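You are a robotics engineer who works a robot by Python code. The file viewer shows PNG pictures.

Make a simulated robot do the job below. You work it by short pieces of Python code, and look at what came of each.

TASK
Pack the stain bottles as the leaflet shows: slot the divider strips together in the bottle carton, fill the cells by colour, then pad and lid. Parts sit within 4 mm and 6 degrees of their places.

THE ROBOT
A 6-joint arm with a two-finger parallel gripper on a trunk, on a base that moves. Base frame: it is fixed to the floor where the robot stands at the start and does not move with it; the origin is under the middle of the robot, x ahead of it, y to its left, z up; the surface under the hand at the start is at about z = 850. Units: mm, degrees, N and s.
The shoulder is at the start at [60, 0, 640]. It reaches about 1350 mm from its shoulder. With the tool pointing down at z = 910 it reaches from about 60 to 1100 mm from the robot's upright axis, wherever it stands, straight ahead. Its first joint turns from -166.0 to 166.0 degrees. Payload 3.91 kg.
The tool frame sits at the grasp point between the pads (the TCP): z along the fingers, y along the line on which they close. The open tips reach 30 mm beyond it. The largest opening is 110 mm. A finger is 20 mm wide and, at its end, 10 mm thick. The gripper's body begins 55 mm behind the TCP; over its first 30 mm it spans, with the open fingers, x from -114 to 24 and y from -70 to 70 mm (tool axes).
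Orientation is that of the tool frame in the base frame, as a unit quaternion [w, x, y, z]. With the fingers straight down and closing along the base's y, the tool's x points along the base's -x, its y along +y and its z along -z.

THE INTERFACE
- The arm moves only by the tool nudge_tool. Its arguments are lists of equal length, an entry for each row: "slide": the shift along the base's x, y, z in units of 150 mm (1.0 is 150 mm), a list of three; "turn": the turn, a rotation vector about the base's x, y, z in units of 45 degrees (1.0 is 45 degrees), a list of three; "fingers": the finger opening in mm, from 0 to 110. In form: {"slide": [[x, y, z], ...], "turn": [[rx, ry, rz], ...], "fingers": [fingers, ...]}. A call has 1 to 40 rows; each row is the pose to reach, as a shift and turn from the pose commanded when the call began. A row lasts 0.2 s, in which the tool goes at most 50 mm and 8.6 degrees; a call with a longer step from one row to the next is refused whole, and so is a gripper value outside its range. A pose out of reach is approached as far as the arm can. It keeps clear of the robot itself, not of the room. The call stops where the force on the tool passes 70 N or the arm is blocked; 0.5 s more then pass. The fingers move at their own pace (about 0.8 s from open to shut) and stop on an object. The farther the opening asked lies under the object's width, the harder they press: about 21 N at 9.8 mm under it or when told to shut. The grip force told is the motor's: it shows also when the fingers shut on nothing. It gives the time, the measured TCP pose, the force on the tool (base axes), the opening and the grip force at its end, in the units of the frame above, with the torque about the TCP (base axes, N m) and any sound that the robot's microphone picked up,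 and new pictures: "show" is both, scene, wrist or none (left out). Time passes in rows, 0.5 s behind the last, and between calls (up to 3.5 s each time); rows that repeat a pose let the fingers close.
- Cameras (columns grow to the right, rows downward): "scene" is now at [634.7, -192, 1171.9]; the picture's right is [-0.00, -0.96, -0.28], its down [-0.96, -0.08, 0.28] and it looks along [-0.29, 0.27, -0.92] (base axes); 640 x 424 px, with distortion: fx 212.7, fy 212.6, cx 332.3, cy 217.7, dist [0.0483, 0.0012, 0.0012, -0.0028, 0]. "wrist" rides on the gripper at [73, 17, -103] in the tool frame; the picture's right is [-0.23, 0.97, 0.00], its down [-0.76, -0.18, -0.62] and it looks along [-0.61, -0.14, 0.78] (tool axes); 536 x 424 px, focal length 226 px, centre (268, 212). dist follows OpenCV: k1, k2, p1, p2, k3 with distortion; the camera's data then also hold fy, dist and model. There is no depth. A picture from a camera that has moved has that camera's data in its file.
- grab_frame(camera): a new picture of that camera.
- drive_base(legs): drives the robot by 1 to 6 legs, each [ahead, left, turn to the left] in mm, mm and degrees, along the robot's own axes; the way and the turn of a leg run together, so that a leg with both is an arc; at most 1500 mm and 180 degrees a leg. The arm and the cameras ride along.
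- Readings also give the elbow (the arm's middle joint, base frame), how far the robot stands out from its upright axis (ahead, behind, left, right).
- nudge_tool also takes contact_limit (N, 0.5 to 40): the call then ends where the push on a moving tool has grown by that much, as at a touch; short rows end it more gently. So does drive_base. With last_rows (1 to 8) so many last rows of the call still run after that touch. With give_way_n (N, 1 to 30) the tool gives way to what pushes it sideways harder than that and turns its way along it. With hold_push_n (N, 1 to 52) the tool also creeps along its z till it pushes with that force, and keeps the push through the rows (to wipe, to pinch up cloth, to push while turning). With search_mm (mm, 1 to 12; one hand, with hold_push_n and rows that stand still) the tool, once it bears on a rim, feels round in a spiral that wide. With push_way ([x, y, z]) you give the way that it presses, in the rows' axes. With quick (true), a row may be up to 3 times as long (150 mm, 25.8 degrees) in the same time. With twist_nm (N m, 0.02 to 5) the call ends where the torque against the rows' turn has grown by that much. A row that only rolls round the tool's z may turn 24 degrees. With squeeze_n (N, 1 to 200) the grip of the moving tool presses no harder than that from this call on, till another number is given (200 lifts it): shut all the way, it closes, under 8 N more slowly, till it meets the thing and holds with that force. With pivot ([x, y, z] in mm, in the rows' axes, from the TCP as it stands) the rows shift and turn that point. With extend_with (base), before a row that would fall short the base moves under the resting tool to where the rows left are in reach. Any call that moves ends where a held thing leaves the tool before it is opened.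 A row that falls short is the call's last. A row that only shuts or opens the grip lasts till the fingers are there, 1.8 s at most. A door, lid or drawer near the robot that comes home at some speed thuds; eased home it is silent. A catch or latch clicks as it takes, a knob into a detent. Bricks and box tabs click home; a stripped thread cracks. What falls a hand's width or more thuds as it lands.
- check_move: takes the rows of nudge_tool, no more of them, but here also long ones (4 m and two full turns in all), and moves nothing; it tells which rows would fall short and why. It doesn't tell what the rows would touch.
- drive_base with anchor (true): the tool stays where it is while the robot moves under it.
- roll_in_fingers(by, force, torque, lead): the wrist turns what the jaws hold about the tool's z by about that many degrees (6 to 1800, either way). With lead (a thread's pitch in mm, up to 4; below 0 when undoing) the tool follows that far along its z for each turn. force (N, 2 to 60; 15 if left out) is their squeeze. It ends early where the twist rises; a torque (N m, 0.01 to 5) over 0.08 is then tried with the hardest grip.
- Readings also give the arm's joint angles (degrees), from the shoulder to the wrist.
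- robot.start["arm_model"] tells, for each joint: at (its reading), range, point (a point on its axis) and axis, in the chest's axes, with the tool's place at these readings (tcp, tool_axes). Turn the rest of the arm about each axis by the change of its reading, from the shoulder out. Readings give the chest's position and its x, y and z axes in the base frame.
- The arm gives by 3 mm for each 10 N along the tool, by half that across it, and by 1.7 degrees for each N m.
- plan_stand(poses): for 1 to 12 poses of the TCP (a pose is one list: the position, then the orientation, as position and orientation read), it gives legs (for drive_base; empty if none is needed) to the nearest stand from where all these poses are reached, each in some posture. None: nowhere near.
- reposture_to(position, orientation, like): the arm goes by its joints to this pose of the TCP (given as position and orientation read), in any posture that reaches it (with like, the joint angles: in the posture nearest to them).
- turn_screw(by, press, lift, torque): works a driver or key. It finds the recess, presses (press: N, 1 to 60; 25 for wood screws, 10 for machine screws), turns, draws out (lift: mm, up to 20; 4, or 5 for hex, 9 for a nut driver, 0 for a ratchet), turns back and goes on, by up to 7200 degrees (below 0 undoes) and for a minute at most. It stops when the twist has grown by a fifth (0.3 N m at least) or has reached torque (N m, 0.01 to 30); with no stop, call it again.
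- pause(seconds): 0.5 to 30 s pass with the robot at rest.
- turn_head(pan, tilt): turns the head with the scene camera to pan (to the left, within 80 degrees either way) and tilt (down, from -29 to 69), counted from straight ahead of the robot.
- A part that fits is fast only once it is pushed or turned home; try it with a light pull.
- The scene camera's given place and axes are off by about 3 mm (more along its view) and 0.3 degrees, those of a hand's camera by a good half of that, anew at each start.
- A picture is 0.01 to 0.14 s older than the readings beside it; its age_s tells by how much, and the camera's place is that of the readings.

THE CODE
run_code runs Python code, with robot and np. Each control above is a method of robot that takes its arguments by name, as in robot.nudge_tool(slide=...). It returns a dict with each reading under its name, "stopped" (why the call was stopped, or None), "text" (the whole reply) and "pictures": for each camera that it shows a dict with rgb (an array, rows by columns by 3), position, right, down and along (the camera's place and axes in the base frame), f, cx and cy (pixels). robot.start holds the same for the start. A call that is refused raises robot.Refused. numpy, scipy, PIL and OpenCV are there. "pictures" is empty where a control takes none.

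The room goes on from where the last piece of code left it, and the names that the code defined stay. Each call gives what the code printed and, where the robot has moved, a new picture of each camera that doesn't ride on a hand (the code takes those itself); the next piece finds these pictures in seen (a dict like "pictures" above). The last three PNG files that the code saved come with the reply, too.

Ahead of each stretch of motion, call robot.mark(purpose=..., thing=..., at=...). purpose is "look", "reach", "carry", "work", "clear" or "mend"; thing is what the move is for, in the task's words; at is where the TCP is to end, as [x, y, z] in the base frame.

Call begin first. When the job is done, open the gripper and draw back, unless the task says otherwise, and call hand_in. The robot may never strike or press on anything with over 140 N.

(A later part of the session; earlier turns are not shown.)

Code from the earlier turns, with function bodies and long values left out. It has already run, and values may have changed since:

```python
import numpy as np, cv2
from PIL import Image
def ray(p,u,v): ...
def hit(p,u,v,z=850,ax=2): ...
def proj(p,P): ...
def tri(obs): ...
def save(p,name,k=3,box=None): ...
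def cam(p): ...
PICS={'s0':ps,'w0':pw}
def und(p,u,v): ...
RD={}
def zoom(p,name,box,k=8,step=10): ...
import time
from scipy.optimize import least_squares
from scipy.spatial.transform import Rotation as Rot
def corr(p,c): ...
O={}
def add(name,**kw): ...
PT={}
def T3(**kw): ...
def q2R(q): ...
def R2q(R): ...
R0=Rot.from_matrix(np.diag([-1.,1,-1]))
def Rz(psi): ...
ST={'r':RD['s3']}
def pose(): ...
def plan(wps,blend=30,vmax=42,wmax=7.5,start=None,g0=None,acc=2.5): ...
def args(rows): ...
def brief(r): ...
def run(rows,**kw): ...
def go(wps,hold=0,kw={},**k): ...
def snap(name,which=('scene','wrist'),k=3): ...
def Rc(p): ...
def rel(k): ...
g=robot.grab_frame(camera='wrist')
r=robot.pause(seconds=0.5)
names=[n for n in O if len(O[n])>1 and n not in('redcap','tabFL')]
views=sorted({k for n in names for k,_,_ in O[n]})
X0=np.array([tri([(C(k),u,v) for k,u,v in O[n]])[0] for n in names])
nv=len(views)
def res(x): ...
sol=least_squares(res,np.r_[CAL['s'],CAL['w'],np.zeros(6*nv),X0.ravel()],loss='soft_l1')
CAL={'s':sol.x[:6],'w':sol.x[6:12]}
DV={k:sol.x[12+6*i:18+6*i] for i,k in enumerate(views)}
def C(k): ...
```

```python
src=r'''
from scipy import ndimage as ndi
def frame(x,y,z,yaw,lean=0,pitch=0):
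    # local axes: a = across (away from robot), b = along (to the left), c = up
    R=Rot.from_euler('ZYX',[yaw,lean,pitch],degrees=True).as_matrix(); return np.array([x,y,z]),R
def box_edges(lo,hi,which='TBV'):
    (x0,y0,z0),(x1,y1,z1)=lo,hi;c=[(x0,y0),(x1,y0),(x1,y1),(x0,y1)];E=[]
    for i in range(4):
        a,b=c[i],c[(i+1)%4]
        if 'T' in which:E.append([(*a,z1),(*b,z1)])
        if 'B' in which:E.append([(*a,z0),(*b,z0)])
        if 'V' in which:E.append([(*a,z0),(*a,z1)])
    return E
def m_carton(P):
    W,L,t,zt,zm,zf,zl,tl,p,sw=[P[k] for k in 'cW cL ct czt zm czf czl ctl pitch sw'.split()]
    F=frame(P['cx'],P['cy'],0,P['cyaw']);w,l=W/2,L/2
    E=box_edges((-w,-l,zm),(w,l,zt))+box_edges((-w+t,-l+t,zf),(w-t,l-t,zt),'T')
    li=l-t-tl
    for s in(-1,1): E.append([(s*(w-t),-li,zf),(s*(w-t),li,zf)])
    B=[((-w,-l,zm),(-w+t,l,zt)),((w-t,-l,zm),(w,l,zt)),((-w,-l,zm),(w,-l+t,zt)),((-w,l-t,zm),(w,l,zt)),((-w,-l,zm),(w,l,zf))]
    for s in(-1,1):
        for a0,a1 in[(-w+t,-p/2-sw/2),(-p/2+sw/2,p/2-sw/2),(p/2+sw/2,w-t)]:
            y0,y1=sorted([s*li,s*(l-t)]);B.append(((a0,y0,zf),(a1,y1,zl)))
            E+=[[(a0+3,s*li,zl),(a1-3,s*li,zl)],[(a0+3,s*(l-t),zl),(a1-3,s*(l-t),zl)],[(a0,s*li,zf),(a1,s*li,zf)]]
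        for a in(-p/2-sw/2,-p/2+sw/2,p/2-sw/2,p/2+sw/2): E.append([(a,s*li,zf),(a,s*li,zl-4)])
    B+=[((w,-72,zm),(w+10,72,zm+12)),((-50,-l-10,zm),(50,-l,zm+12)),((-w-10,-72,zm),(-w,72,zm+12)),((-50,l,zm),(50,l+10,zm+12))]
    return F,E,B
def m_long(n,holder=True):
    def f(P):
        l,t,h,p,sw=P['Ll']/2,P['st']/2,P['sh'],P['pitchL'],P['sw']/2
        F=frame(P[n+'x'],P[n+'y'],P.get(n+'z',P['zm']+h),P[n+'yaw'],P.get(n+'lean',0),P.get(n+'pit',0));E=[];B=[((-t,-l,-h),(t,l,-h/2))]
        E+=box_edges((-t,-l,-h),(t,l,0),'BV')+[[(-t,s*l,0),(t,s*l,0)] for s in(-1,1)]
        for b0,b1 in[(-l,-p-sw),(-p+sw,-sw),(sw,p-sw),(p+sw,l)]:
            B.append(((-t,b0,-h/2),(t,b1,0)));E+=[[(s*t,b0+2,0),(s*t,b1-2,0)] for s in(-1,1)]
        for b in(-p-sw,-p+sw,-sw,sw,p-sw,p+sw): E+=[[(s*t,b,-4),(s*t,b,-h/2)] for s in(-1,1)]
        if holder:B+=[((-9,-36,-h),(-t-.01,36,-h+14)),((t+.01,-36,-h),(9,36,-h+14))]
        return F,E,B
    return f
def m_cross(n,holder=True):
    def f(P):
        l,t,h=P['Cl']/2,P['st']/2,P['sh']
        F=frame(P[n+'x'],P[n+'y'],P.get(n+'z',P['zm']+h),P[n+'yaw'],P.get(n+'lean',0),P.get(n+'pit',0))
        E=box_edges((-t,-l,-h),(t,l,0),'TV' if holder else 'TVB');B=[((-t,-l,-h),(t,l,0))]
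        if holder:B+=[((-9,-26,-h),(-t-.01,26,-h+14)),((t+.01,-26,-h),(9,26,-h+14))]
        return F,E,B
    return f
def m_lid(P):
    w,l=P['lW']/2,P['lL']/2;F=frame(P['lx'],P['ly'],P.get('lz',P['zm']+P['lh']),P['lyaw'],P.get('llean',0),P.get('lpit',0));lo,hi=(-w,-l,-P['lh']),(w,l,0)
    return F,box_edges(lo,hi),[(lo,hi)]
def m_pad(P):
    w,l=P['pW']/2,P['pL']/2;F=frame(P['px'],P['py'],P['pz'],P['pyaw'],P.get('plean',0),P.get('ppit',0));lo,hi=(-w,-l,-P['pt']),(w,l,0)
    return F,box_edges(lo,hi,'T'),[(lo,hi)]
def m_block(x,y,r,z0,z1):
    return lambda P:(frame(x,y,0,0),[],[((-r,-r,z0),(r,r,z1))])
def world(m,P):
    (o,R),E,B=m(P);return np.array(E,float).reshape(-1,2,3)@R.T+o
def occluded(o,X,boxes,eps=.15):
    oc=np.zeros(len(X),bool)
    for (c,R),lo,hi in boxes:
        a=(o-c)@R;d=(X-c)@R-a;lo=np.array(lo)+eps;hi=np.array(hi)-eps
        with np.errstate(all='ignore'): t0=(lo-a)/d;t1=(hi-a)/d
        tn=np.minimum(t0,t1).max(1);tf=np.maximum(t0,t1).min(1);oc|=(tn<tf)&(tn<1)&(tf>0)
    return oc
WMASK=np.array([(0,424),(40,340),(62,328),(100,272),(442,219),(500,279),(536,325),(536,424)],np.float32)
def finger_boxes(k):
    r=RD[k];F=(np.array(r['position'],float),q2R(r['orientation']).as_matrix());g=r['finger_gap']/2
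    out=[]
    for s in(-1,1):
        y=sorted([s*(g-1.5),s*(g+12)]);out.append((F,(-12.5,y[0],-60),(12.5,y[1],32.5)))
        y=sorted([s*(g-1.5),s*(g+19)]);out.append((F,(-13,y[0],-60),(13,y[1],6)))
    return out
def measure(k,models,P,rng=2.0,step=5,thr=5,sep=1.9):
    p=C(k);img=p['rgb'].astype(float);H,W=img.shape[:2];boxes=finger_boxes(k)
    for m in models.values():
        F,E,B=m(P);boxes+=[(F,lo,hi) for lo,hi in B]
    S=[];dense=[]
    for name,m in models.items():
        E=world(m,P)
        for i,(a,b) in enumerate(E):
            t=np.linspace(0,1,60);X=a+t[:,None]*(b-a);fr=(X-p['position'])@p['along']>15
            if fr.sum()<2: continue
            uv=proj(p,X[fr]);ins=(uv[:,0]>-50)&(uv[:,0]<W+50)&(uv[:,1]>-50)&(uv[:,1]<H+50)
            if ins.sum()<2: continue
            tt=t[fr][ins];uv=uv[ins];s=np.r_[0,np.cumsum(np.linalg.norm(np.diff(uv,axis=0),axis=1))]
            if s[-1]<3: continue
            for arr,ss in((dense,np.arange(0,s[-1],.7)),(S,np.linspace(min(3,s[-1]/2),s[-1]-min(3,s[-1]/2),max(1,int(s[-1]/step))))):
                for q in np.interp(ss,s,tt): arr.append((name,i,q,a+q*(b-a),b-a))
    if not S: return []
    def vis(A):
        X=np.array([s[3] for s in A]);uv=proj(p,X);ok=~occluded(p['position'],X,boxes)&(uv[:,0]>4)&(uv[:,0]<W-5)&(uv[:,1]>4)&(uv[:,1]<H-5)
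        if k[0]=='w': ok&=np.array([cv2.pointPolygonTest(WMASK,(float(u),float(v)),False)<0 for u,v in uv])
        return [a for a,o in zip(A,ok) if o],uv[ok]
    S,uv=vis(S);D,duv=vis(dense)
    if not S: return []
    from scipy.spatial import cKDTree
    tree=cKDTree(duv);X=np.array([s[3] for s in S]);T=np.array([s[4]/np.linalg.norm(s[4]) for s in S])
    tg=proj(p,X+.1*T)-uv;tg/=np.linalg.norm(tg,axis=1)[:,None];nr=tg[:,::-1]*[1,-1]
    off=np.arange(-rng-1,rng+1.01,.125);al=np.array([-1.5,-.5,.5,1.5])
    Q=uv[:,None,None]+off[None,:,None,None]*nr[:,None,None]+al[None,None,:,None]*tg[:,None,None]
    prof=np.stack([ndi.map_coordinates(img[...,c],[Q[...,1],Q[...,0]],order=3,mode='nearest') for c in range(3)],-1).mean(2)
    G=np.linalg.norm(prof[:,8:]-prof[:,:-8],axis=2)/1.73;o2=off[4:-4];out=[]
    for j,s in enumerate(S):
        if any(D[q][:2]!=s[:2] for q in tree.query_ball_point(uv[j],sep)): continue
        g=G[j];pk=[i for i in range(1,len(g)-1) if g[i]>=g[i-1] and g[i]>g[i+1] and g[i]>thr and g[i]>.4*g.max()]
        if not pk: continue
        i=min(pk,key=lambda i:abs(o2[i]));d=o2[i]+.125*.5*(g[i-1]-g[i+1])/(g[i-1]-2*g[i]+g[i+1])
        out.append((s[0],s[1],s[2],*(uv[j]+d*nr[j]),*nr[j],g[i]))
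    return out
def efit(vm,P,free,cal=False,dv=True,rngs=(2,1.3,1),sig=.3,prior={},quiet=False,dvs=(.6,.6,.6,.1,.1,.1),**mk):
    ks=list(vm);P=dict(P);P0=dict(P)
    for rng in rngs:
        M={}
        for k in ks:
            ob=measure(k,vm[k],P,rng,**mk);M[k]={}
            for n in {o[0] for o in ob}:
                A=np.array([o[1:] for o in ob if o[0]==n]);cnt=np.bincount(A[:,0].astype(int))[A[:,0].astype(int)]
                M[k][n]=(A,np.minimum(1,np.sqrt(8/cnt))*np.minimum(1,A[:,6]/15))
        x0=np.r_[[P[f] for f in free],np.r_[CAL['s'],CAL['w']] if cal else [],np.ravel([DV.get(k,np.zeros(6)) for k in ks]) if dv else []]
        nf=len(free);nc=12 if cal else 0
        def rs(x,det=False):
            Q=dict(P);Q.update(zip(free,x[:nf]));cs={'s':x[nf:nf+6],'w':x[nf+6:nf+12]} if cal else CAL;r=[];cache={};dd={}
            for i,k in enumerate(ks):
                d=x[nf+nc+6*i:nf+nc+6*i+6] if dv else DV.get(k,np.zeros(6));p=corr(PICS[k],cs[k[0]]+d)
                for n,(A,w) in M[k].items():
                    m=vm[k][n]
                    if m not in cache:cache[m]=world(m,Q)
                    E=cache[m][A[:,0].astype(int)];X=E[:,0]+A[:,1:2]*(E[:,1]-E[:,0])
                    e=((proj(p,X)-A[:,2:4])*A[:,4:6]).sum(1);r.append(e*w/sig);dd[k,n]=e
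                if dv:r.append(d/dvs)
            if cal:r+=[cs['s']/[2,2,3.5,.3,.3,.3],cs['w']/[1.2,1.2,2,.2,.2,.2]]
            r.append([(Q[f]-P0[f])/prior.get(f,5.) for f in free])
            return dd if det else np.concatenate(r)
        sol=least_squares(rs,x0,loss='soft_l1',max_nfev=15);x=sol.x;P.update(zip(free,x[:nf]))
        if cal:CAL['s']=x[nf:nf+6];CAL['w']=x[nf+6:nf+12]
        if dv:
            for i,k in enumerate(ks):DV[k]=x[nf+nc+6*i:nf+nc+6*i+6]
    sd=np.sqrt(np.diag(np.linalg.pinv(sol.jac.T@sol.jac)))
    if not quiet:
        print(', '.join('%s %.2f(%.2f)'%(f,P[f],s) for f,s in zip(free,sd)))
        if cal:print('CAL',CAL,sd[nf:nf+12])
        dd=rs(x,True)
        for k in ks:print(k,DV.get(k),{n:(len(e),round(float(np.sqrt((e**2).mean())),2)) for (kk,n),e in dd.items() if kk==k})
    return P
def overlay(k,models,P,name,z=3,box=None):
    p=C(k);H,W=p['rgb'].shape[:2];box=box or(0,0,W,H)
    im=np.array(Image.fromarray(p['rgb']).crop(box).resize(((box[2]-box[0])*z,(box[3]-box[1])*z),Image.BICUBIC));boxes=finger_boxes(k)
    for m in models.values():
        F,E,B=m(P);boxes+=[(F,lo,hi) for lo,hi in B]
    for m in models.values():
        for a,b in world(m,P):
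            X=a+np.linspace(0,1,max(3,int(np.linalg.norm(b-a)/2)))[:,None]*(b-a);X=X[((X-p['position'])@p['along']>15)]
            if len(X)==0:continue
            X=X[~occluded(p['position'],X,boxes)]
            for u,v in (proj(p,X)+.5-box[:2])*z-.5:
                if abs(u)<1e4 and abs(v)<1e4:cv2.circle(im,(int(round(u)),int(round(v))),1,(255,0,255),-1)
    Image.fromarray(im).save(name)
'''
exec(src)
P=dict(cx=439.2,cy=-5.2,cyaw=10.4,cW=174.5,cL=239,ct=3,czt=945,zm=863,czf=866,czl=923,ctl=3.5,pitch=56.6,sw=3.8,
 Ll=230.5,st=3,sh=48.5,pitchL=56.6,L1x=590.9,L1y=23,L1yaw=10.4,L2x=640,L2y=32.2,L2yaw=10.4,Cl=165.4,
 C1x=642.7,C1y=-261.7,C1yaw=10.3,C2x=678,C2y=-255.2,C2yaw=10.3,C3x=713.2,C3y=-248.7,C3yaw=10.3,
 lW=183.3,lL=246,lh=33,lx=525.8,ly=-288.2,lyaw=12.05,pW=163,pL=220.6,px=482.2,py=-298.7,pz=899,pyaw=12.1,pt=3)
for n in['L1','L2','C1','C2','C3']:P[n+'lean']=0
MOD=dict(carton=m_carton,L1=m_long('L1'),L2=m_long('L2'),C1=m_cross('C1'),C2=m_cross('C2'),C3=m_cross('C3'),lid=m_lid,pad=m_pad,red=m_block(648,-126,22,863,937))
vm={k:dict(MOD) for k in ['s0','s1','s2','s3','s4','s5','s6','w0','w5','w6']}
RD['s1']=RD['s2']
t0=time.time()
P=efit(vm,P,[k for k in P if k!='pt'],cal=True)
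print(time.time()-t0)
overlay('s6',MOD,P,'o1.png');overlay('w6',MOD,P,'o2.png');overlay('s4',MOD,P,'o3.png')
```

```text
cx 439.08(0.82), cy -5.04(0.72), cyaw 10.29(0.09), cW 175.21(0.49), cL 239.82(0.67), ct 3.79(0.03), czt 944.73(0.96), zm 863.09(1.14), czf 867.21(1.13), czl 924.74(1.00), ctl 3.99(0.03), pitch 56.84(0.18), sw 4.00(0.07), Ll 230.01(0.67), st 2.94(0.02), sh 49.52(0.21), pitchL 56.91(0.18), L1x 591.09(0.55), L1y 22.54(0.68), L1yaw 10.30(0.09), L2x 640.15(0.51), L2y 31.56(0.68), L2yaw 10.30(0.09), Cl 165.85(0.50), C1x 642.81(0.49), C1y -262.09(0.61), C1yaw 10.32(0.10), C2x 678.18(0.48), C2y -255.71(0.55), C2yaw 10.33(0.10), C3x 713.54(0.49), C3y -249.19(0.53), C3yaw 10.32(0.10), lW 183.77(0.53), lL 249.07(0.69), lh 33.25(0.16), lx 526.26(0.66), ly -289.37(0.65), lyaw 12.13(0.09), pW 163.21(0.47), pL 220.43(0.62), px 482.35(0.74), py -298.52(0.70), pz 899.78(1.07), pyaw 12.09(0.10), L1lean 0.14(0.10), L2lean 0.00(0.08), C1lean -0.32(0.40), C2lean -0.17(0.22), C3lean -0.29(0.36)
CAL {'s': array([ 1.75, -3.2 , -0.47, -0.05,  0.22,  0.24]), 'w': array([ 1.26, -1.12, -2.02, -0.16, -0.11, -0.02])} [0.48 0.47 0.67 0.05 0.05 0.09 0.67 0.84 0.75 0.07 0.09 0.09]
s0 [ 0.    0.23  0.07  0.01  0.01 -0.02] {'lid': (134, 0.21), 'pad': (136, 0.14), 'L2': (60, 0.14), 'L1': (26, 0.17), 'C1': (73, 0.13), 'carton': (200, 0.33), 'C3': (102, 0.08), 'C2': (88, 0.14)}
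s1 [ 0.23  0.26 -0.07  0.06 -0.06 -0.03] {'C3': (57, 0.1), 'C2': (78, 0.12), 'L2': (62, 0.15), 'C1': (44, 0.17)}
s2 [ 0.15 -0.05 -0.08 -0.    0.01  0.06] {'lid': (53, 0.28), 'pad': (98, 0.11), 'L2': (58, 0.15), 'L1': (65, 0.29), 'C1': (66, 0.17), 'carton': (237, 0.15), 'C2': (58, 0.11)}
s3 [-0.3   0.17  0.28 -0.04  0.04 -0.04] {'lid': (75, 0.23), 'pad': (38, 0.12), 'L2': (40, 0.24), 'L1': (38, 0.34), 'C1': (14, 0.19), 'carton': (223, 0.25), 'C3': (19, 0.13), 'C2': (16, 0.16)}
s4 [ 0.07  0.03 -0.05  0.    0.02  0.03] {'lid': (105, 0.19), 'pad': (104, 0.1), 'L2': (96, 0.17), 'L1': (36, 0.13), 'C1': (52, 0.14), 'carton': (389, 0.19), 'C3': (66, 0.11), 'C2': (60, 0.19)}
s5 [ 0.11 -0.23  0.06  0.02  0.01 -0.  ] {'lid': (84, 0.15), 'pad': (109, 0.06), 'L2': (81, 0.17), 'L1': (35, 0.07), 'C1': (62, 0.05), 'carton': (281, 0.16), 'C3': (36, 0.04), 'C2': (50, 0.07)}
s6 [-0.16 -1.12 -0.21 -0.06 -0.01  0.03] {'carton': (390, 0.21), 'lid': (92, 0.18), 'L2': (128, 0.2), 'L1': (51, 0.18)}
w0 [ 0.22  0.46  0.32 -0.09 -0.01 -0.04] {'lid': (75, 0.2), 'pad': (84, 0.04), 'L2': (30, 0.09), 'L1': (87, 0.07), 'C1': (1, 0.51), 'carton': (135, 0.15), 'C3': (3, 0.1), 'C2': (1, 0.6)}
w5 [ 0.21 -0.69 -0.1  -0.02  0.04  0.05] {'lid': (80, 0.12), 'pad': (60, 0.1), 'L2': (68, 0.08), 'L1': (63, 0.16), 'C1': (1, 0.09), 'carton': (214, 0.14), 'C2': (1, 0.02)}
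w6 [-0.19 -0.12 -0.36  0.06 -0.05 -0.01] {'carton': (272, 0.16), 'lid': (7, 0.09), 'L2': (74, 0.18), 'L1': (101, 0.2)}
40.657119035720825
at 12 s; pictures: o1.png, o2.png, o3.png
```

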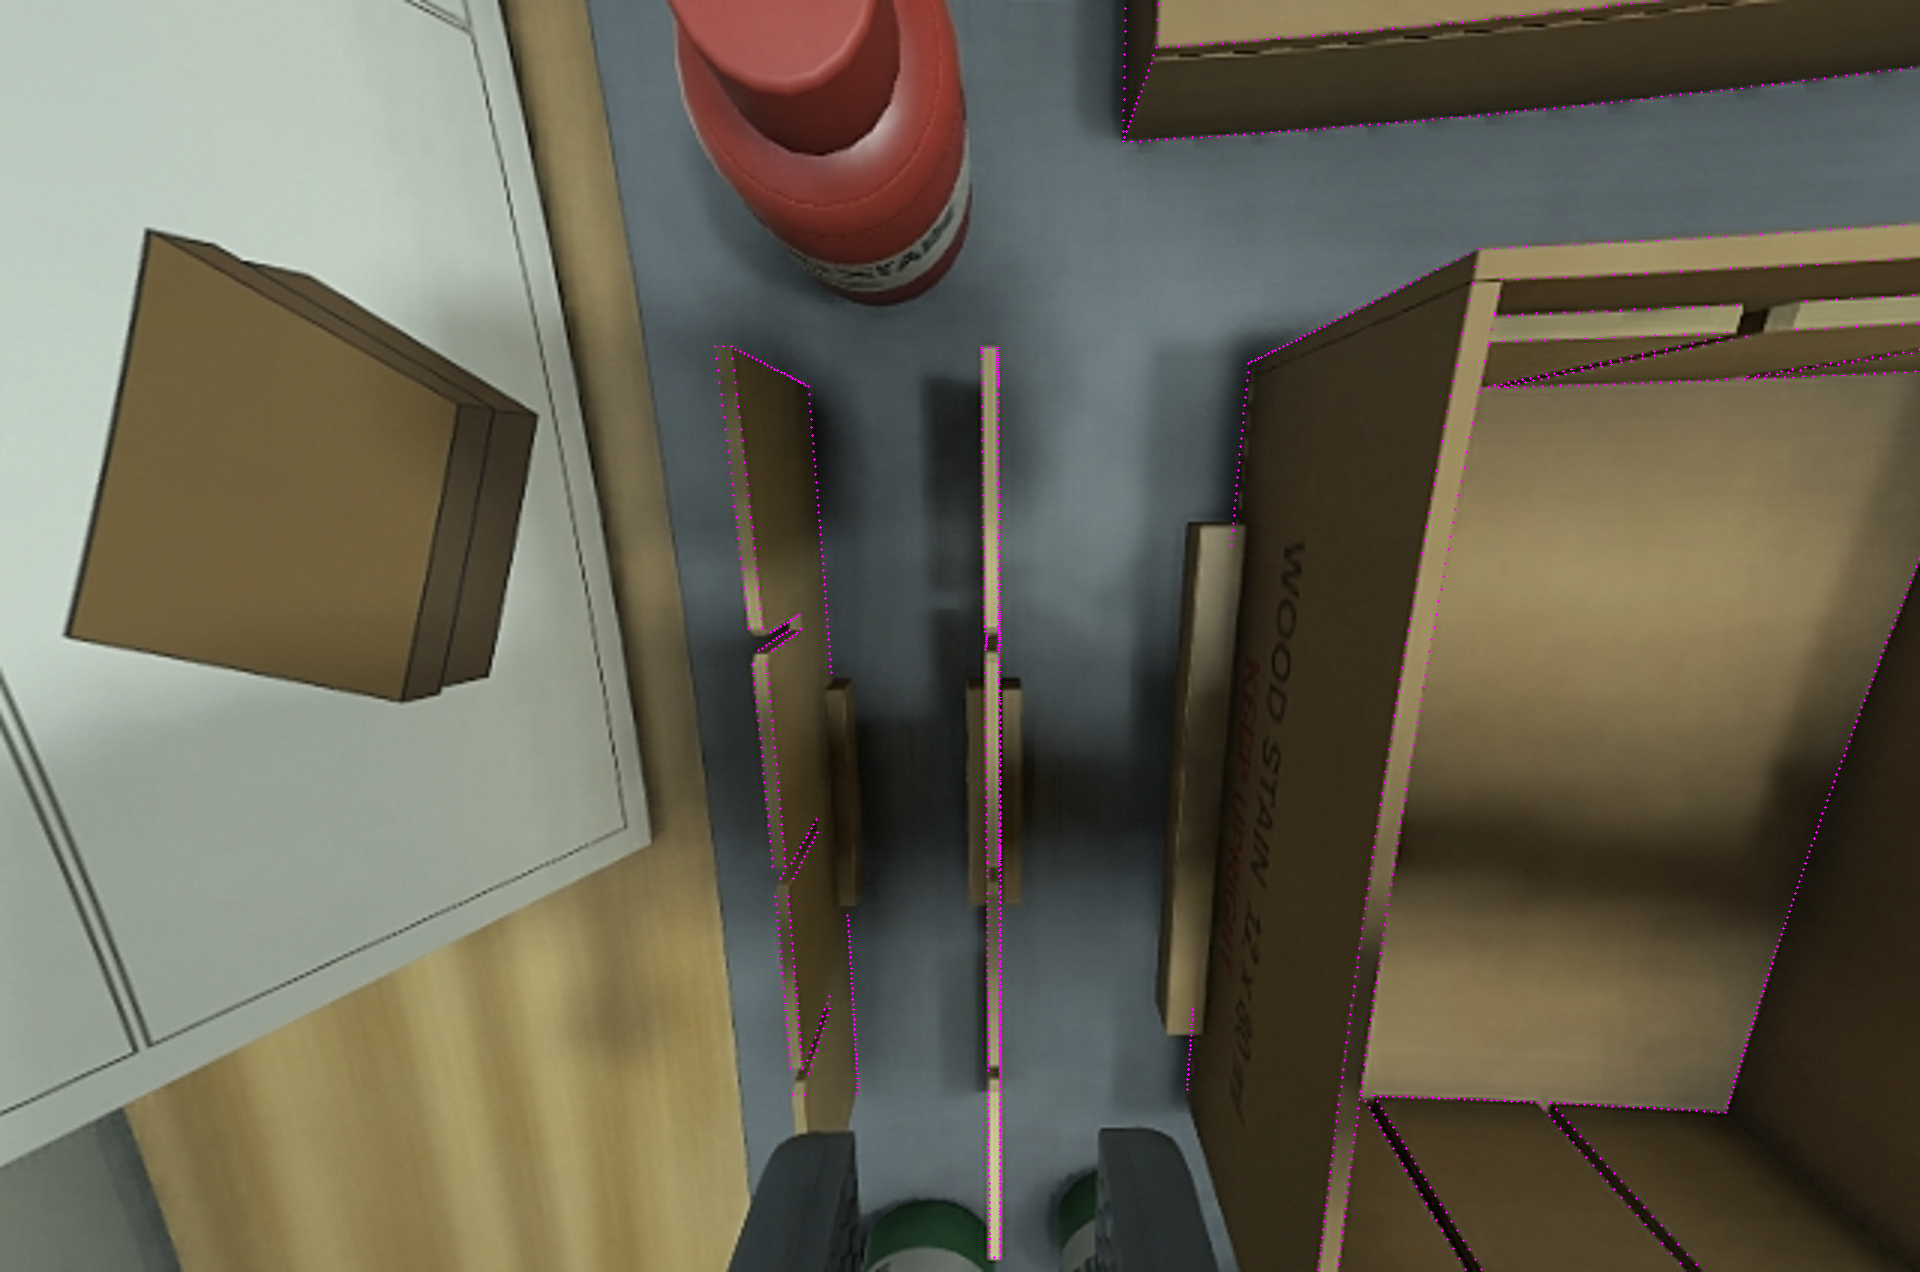

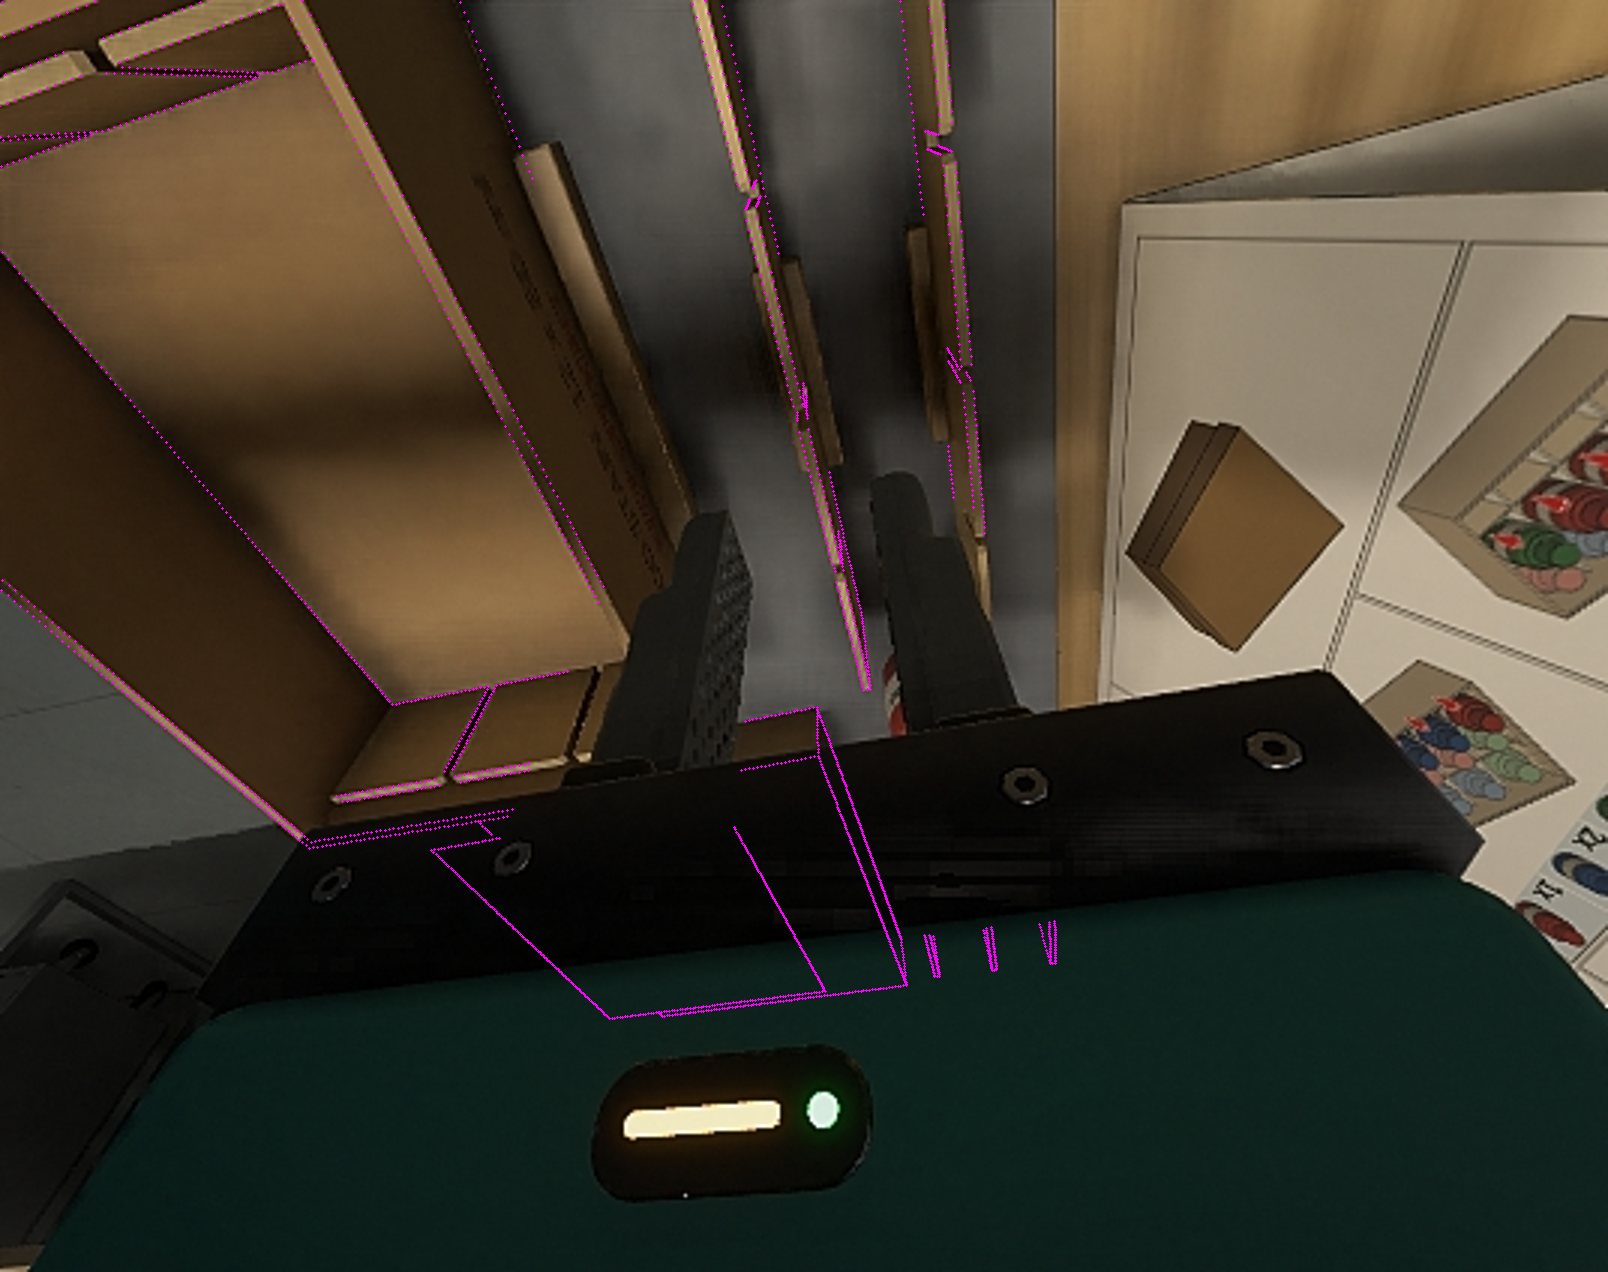

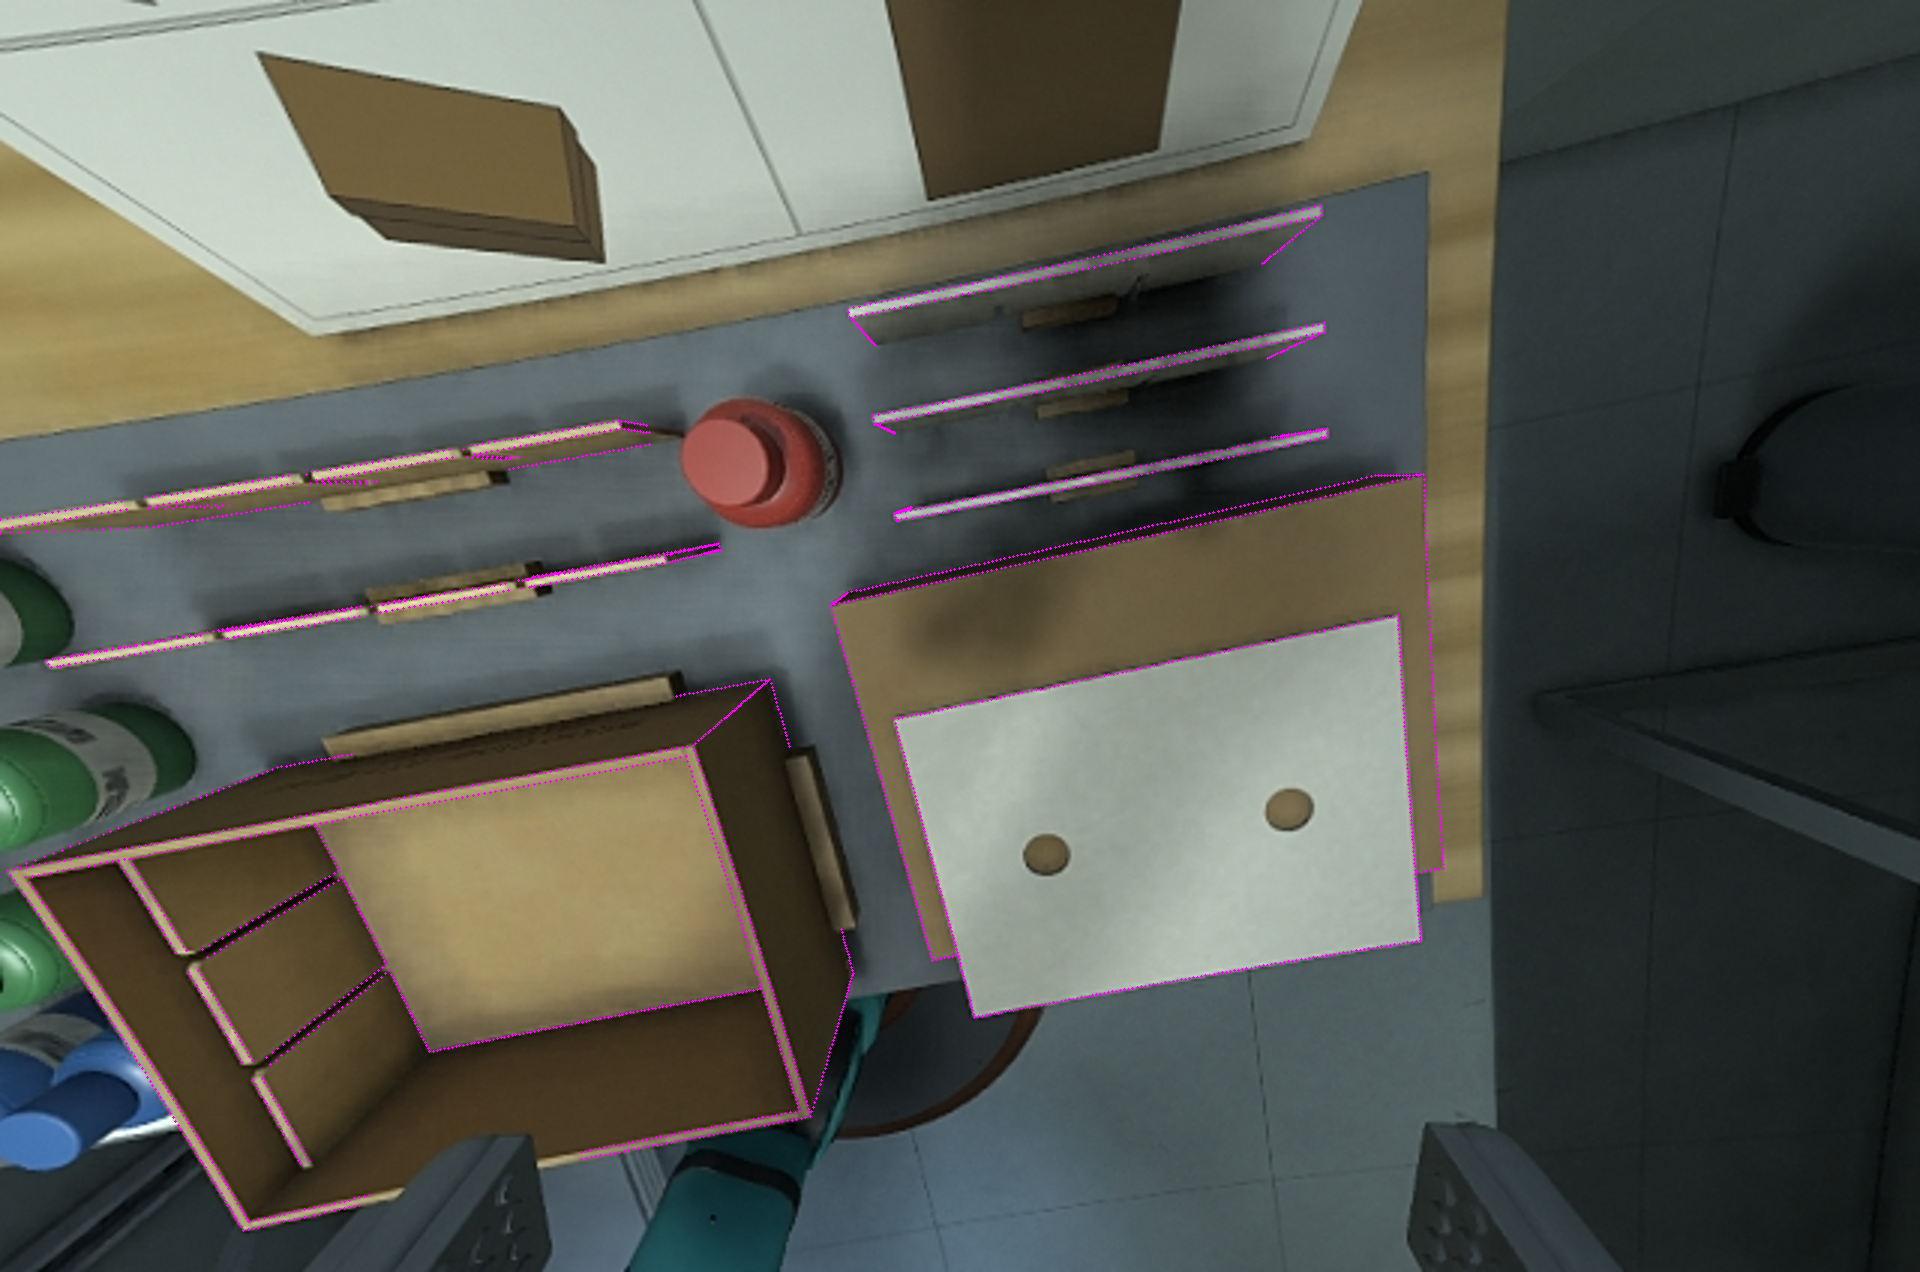

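```python
def T4(p,R): T=np.eye(4);T[:3,:3]=R;T[:3,3]=p;return T
def Tread(k): r=RD[k];return T4(r['position'],q2R(r['orientation']).as_matrix())
def Tcam(k): p=C(k);return T4(p['position'],Rc(p))
def show(T): return np.r_[T[:3,3],Rot.from_matrix(T[:3,:3]).as_rotvec(degrees=True)]
def meanT(Ts): return T4(np.mean([T[:3,3] for T in Ts],0),Rot.from_matrix([T[:3,:3] for T in Ts]).mean().as_matrix())
inv=np.linalg.inv
for k in['s4','s5','s6','w0','w5','w6']: print(k,show(inv(Tread(k))@Tcam(k)))
TC={'s':meanT([inv(Tread(k))@Tcam(k) for k in['s4','s5','s6']]),'w':meanT([inv(Tread(k))@Tcam(k) for k in['w0','w5','w6']])}
for a,b in[('s4','w0'),('s5','w5'),('s6','w6')]:print(show(inv(Tcam(a))@Tcam(b)))
def toolcam(k):
    q=dict(PICS[k]);T=TC[k[0]];q['position']=T[:3,3];q['right'],q['down'],q['along']=T[:3,:3].T;return q
for k,u,v in[('s6',854,1131),('s6',1100,1130),('s5',733,1131),('s5',1219,1125),('s4',528,1136),('s4',1425,1123),('w6',726,510),('w6',871,477),('w5',663,525),('w5',943,463)]:
    print(k,RD[k]['finger_gap'],hit(toolcam(k),u/3-.5,v/3-.5,30))
zoom(PICS['s6'],'z1.png',(235,365,420,424),8);zoom(PICS['w6'],'z2.png',(180,145,350,270),8);zoom(PICS['s2'],'z3.png',(380,230,560,424),6)
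```

```text
s4 [-89.03  -1.65 -36.15 -11.64  11.99 -89.21]
s5 [-89.47  -2.45 -35.79 -11.61  11.87 -89.27]
s6 [-90.94  -1.33 -36.33 -11.62  12.06 -89.21]
w0 [  73.1    18.4  -104.14  -27.35  -34.86   98.73]
w5 [  73.75   17.23 -103.85  -27.55  -34.7    98.73]
w6 [  73.64   18.66 -104.4   -27.39  -34.82   98.69]
[ -18.9   174.46  -23.77   -3.83   75.57 -149.13]
[ -19.03  175.32  -23.65   -3.63   75.5  -149.18]
[ -19.09  176.72  -22.95   -3.69   75.64 -149.14]
s6 29.9 [-8.53 16.65 30.  ]
s6 29.9 [ -8.18 -15.15  30.  ]
s5 59.9 [-9.15 31.94 30.  ]
s5 59.9 [ -9.1  -30.46  30.  ]
s4 110.0 [-9.9  56.89 30.  ]
s4 110.0 [-10.18 -56.34  30.  ]
w6 29.9 [  7.81 -15.55  30.  ]
w6 29.9 [ 8.29 16.89 30.  ]
w5 59.9 [  7.44 -30.41  30.  ]
w5 59.9 [ 7.99 32.15 30.  ]
at 12 s; pictures: z1.png, z2.png, z3.png
```

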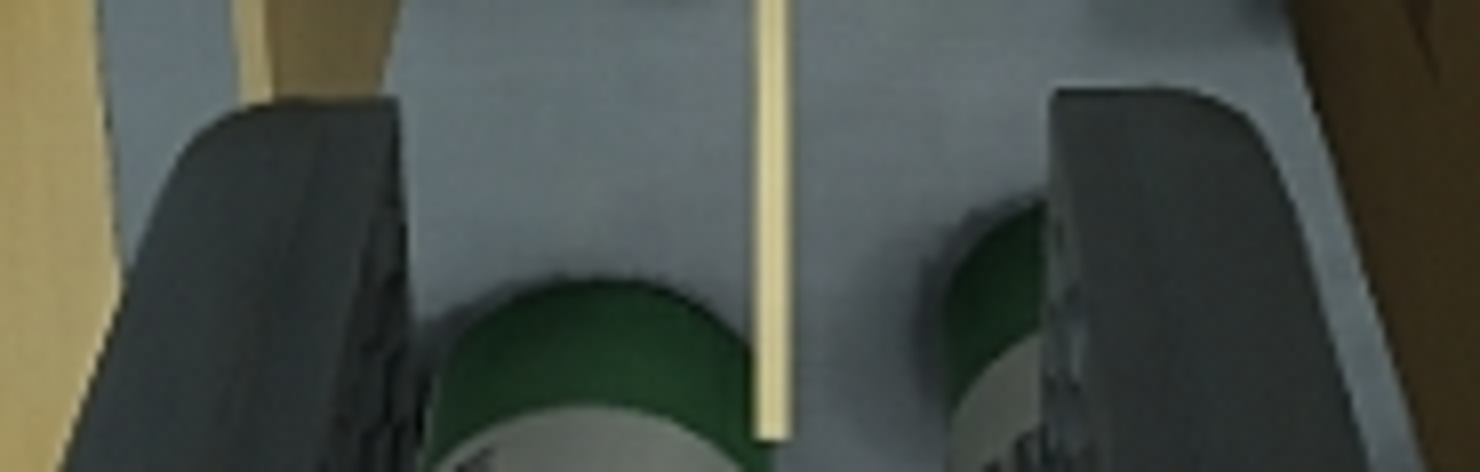

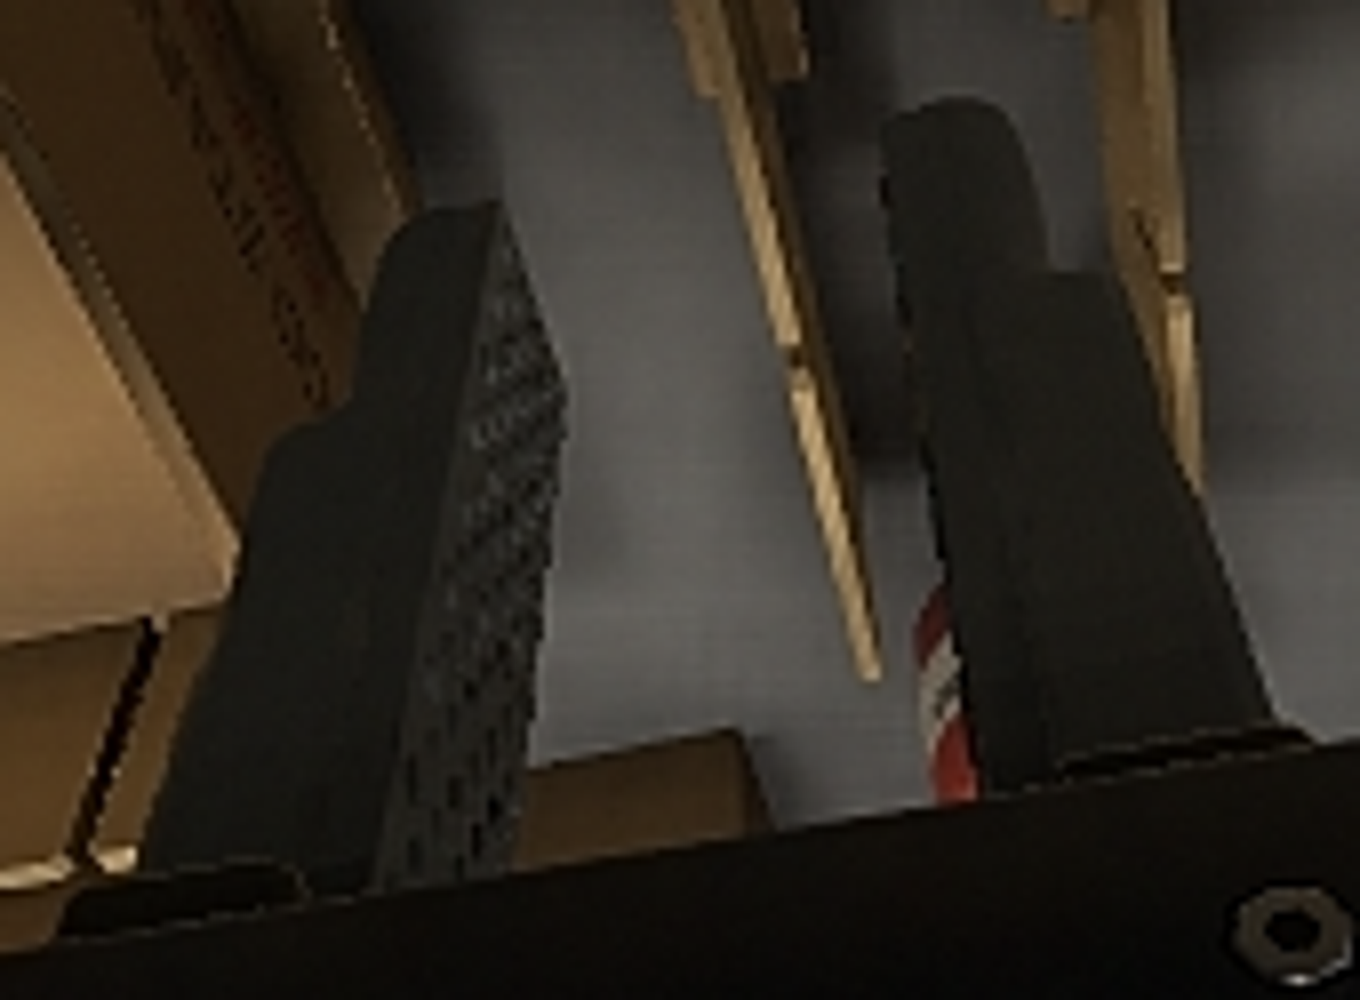

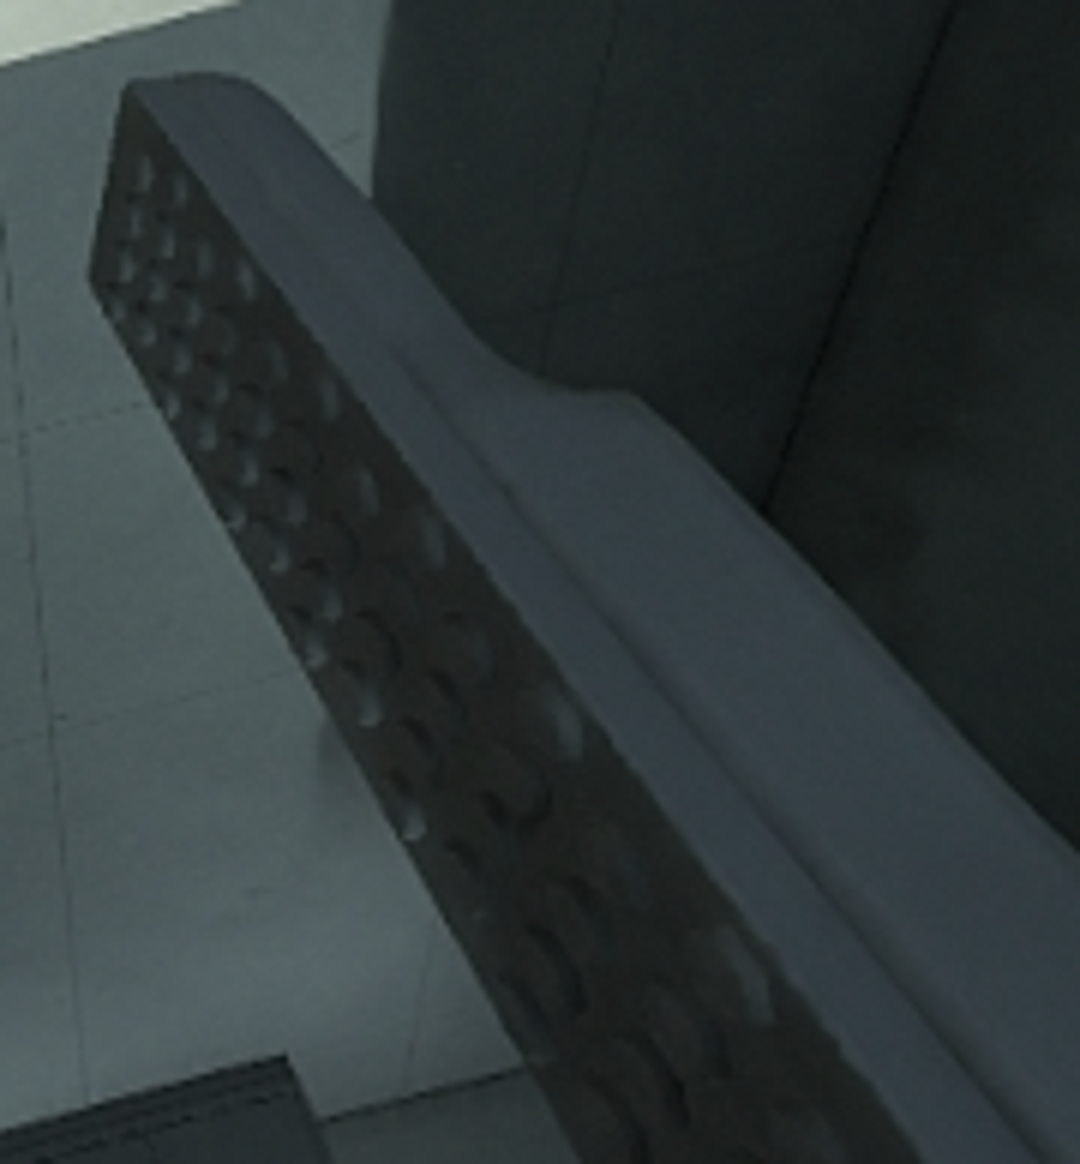

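```python
src2=r'''
def dT(d): return T4(d[:3],Rot.from_rotvec(d[3:6],degrees=True).as_matrix())
GT={}   # group -> delta of the tool pose (tool axes)
HEAD={} # group -> key into TC for the head camera
def grp(k): return '4' if k=='w0' else k[1:]
def tck(k): return 'w' if k[0]=='w' else HEAD.get(grp(k),'s')
def Ttool(g,d=None): return Tread('s'+g if 's'+g in RD else 'w'+g)@dT(GT.get(g,np.zeros(6)) if d is None else d)
def mkcam(k,T):
    q=dict(PICS[k]);q['position']=T[:3,3];q['right'],q['down'],q['along']=T[:3,:3].T;return q
def C(k):
    if k in('s0','s1','s2','s3'): return corr(PICS[k],CAL['s']+DV.get(k,0))
    return mkcam(k,Ttool(grp(k))@TC[tck(k)])
TIPS=[('s6',854,1131,-1,1),('s6',1100,1130,-1,-1),('s5',733,1131,-1,1),('s5',1219,1125,-1,-1),('s4',528,1136,-1,1),('s4',1425,1123,-1,-1),('w6',726,510,1,-1),('w6',871,477,1,1),('w5',663,525,1,-1),('w5',943,463,1,1)]
def efit(vm,P,free,cal=(),rngs=(2,1.3,1),sig=.3,prior={},quiet=False,dvs=(.7,.7,.7,.12,.12,.12),**mk):
    ks=list(vm);gs=sorted({grp(k) for k in ks});P=dict(P);P0=dict(P);nf=len(free);nc=6*len(cal)
    for rng in rngs:
        M={}
        for k in ks:
            ob=measure(k,vm[k],P,rng,**mk);M[k]={}
            for n in {o[0] for o in ob}:
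                A=np.array([o[1:] for o in ob if o[0]==n]);cnt=np.bincount(A[:,0].astype(int))[A[:,0].astype(int)]
                M[k][n]=(A,np.minimum(1,np.sqrt(8/cnt))*np.minimum(1,A[:,6]/15))
        x0=np.r_[[P[f] for f in free],np.zeros(nc),np.ravel([GT.get(g,np.zeros(6)) for g in gs])]
        def rs(x,det=False):
            Q=dict(P);Q.update(zip(free,x[:nf]));tc=dict(TC);r=[];cache={};dd={}
            for i,c in enumerate(cal):
                tc[c]=TC[c]@dT(x[nf+6*i:nf+6*i+6]);r.append(show(inv(TC0[c])@tc[c])/([1.2,1.2,2,.2,.2,.2] if c=='w' else [2,2,3.5,.3,.3,.3]))
            D=dict(zip(gs,x[nf+nc:].reshape(-1,6)))
            for k in ks:
                p=mkcam(k,Ttool(grp(k),D[grp(k)])@tc[tck(k)])
                for n,(A,w) in M[k].items():
                    m=vm[k][n]
                    if m not in cache:cache[m]=world(m,Q)
                    E=cache[m][A[:,0].astype(int)];X=E[:,0]+A[:,1:2]*(E[:,1]-E[:,0])
                    e=((proj(p,X)-A[:,2:4])*A[:,4:6]).sum(1);r.append(e*w/sig);dd[k,n]=e
            for g in gs:r.append(D[g]/dvs)
            if 'tipx' in free:
                for k,u,v,sx,sy in TIPS: r.append((proj(mkcam(k,tc[k[0]]),[sx*Q['tipx'],sy*(RD[k]['finger_gap']/2+Q['tipy']),Q['tipz']])-[u/3-.5,v/3-.5])/.5)
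            r.append([(Q[f]-P0[f])/prior.get(f,5.) for f in free])
            return dd if det else np.concatenate(r)
        sol=least_squares(rs,x0,loss='soft_l1',max_nfev=15);x=sol.x;P.update(zip(free,x[:nf]))
        dd=rs(x,True)
        for i,c in enumerate(cal):TC[c]=TC[c]@dT(x[nf+6*i:nf+6*i+6])
        GT.update(zip(gs,x[nf+nc:].reshape(-1,6)))
    sd=np.sqrt(np.diag(np.linalg.pinv(sol.jac.T@sol.jac)))
    if not quiet:
        print(', '.join('%s %.2f(%.2f)'%(f,P[f],s) for f,s in zip(free,sd)))
        for c in cal:print('TC',c,show(TC[c]))
        for k in ks:print(k,GT[grp(k)],{n:(len(e),round(float(np.sqrt((e**2).mean())),2)) for (kk,n),e in dd.items() if kk==k})
    return P
def Tgiven(k): return inv(Tread(k))@T4(PICS[k]['position'],Rc(PICS[k]))
def tinfo(T): 
    e=Rot.from_matrix(T[:3,:3]@R0.as_matrix()).as_euler('ZYX',degrees=True);return np.r_[T[:3,3],e]
'''
exec(src2)
TC0={'s':meanT([Tgiven(k) for k in['s4','s5','s6']]),'w':meanT([Tgiven(k) for k in['w0','w5','w6']])}
P.update(tipx=9.5,tipy=.7,tipz=29.5)
vm={k:dict(MOD) for k in ['s4','s5','s6','w0','w5','w6']}
P=efit(vm,P,[k for k in P if k!='pt'],cal=('s','w'),rngs=(1.5,1),prior=dict(tipx=.5,tipz=.5,tipy=.7))
for g in'456':print(g,tinfo(Ttool(g)),tinfo(Tread('s'+g)))
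```

```text
cx 438.44(0.81), cy -5.65(0.81), cyaw 10.38(0.14), cW 175.15(0.73), cL 239.05(0.99), ct 3.83(0.03), czt 944.44(0.89), zm 862.46(1.12), czf 866.94(1.09), czl 924.46(0.94), ctl 3.92(0.03), pitch 56.76(0.25), sw 4.03(0.08), Ll 229.08(0.98), st 2.95(0.03), sh 49.72(0.29), pitchL 56.36(0.25), L1x 590.29(0.52), L1y 22.24(0.85), L1yaw 10.41(0.14), L2x 639.38(0.56), L2y 31.37(0.90), L2yaw 10.47(0.14), Cl 166.49(0.98), C1x 643.02(0.66), C1y -262.80(1.15), C1yaw 10.48(0.16), C2x 678.49(0.71), C2y -256.29(0.97), C2yaw 10.51(0.15), C3x 714.00(0.79), C3y -249.90(0.94), C3yaw 10.53(0.15), lW 184.50(0.78), lL 250.62(1.05), lh 32.97(0.21), lx 525.97(0.68), ly -290.48(0.97), lyaw 12.26(0.14), pW 164.17(0.69), pL 221.87(0.93), px 481.60(0.77), py -299.76(1.02), pz 898.74(1.02), pyaw 12.16(0.14), L1lean 0.11(0.13), L2lean -0.06(0.10), C1lean -0.59(0.74), C2lean -0.67(0.59), C3lean -0.01(0.86), tipx 9.10(0.39), tipy 0.95(0.19), tipz 29.42(0.49)
TC s [-89.08  -2.27 -36.07 -11.64  11.98 -89.4 ]
TC w [  74.28   17.47 -103.88  -27.44  -34.82   98.72]
s4 [-0.07  0.8  -0.64  0.19  0.03  0.03] {'lid': (104, 0.24), 'pad': (103, 0.21), 'L2': (95, 0.18), 'L1': (36, 0.21), 'C1': (52, 0.13), 'carton': (388, 0.27), 'C3': (66, 0.11), 'C2': (60, 0.15)}
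s5 [ 0.38 -0.1   0.59  0.02 -0.21 -0.03] {'lid': (84, 0.22), 'pad': (109, 0.15), 'L2': (79, 0.17), 'L1': (34, 0.12), 'C1': (63, 0.06), 'carton': (283, 0.19), 'C3': (35, 0.05), 'C2': (50, 0.04)}
s6 [-1.4   0.18 -0.02  0.02  0.02 -0.02] {'carton': (354, 0.26), 'lid': (91, 0.22), 'L2': (126, 0.22), 'L1': (51, 0.22)}
w0 [-0.07  0.8  -0.64  0.19  0.03  0.03] {'lid': (74, 0.38), 'pad': (83, 0.35), 'L2': (33, 0.11), 'L1': (87, 0.12), 'C1': (2, 0.38), 'carton': (136, 0.22), 'C3': (3, 0.11), 'C2': (1, 0.05)}
w5 [ 0.38 -0.1   0.59  0.02 -0.21 -0.03] {'lid': (81, 0.27), 'pad': (61, 0.25), 'L2': (70, 0.13), 'L1': (63, 0.18), 'C1': (1, 0.55), 'carton': (215, 0.17), 'C2': (1, 0.64)}
w6 [-1.4   0.18 -0.02  0.02  0.02 -0.02] {'carton': (272, 0.19), 'lid': (6, 0.37), 'L2': (73, 0.24), 'L1': (98, 0.26)}
4 [ 552.37 -217.3  1132.04   -0.03    0.15   -0.08] [ 552.3  -218.1  1131.4     0.      0.11    0.11]
5 [ 570.16  -73.2  1101.31  -44.89   -0.08   -0.32] [ 570.5   -73.4  1101.9   -44.92    0.12   -0.3 ]
6 [ 591.22   21.85 1008.93  -79.76   -0.18    0.45] [ 590.8    23.2  1008.9   -79.77   -0.2     0.47]
at 12 s; pictures: none, as the robot has not moved
```

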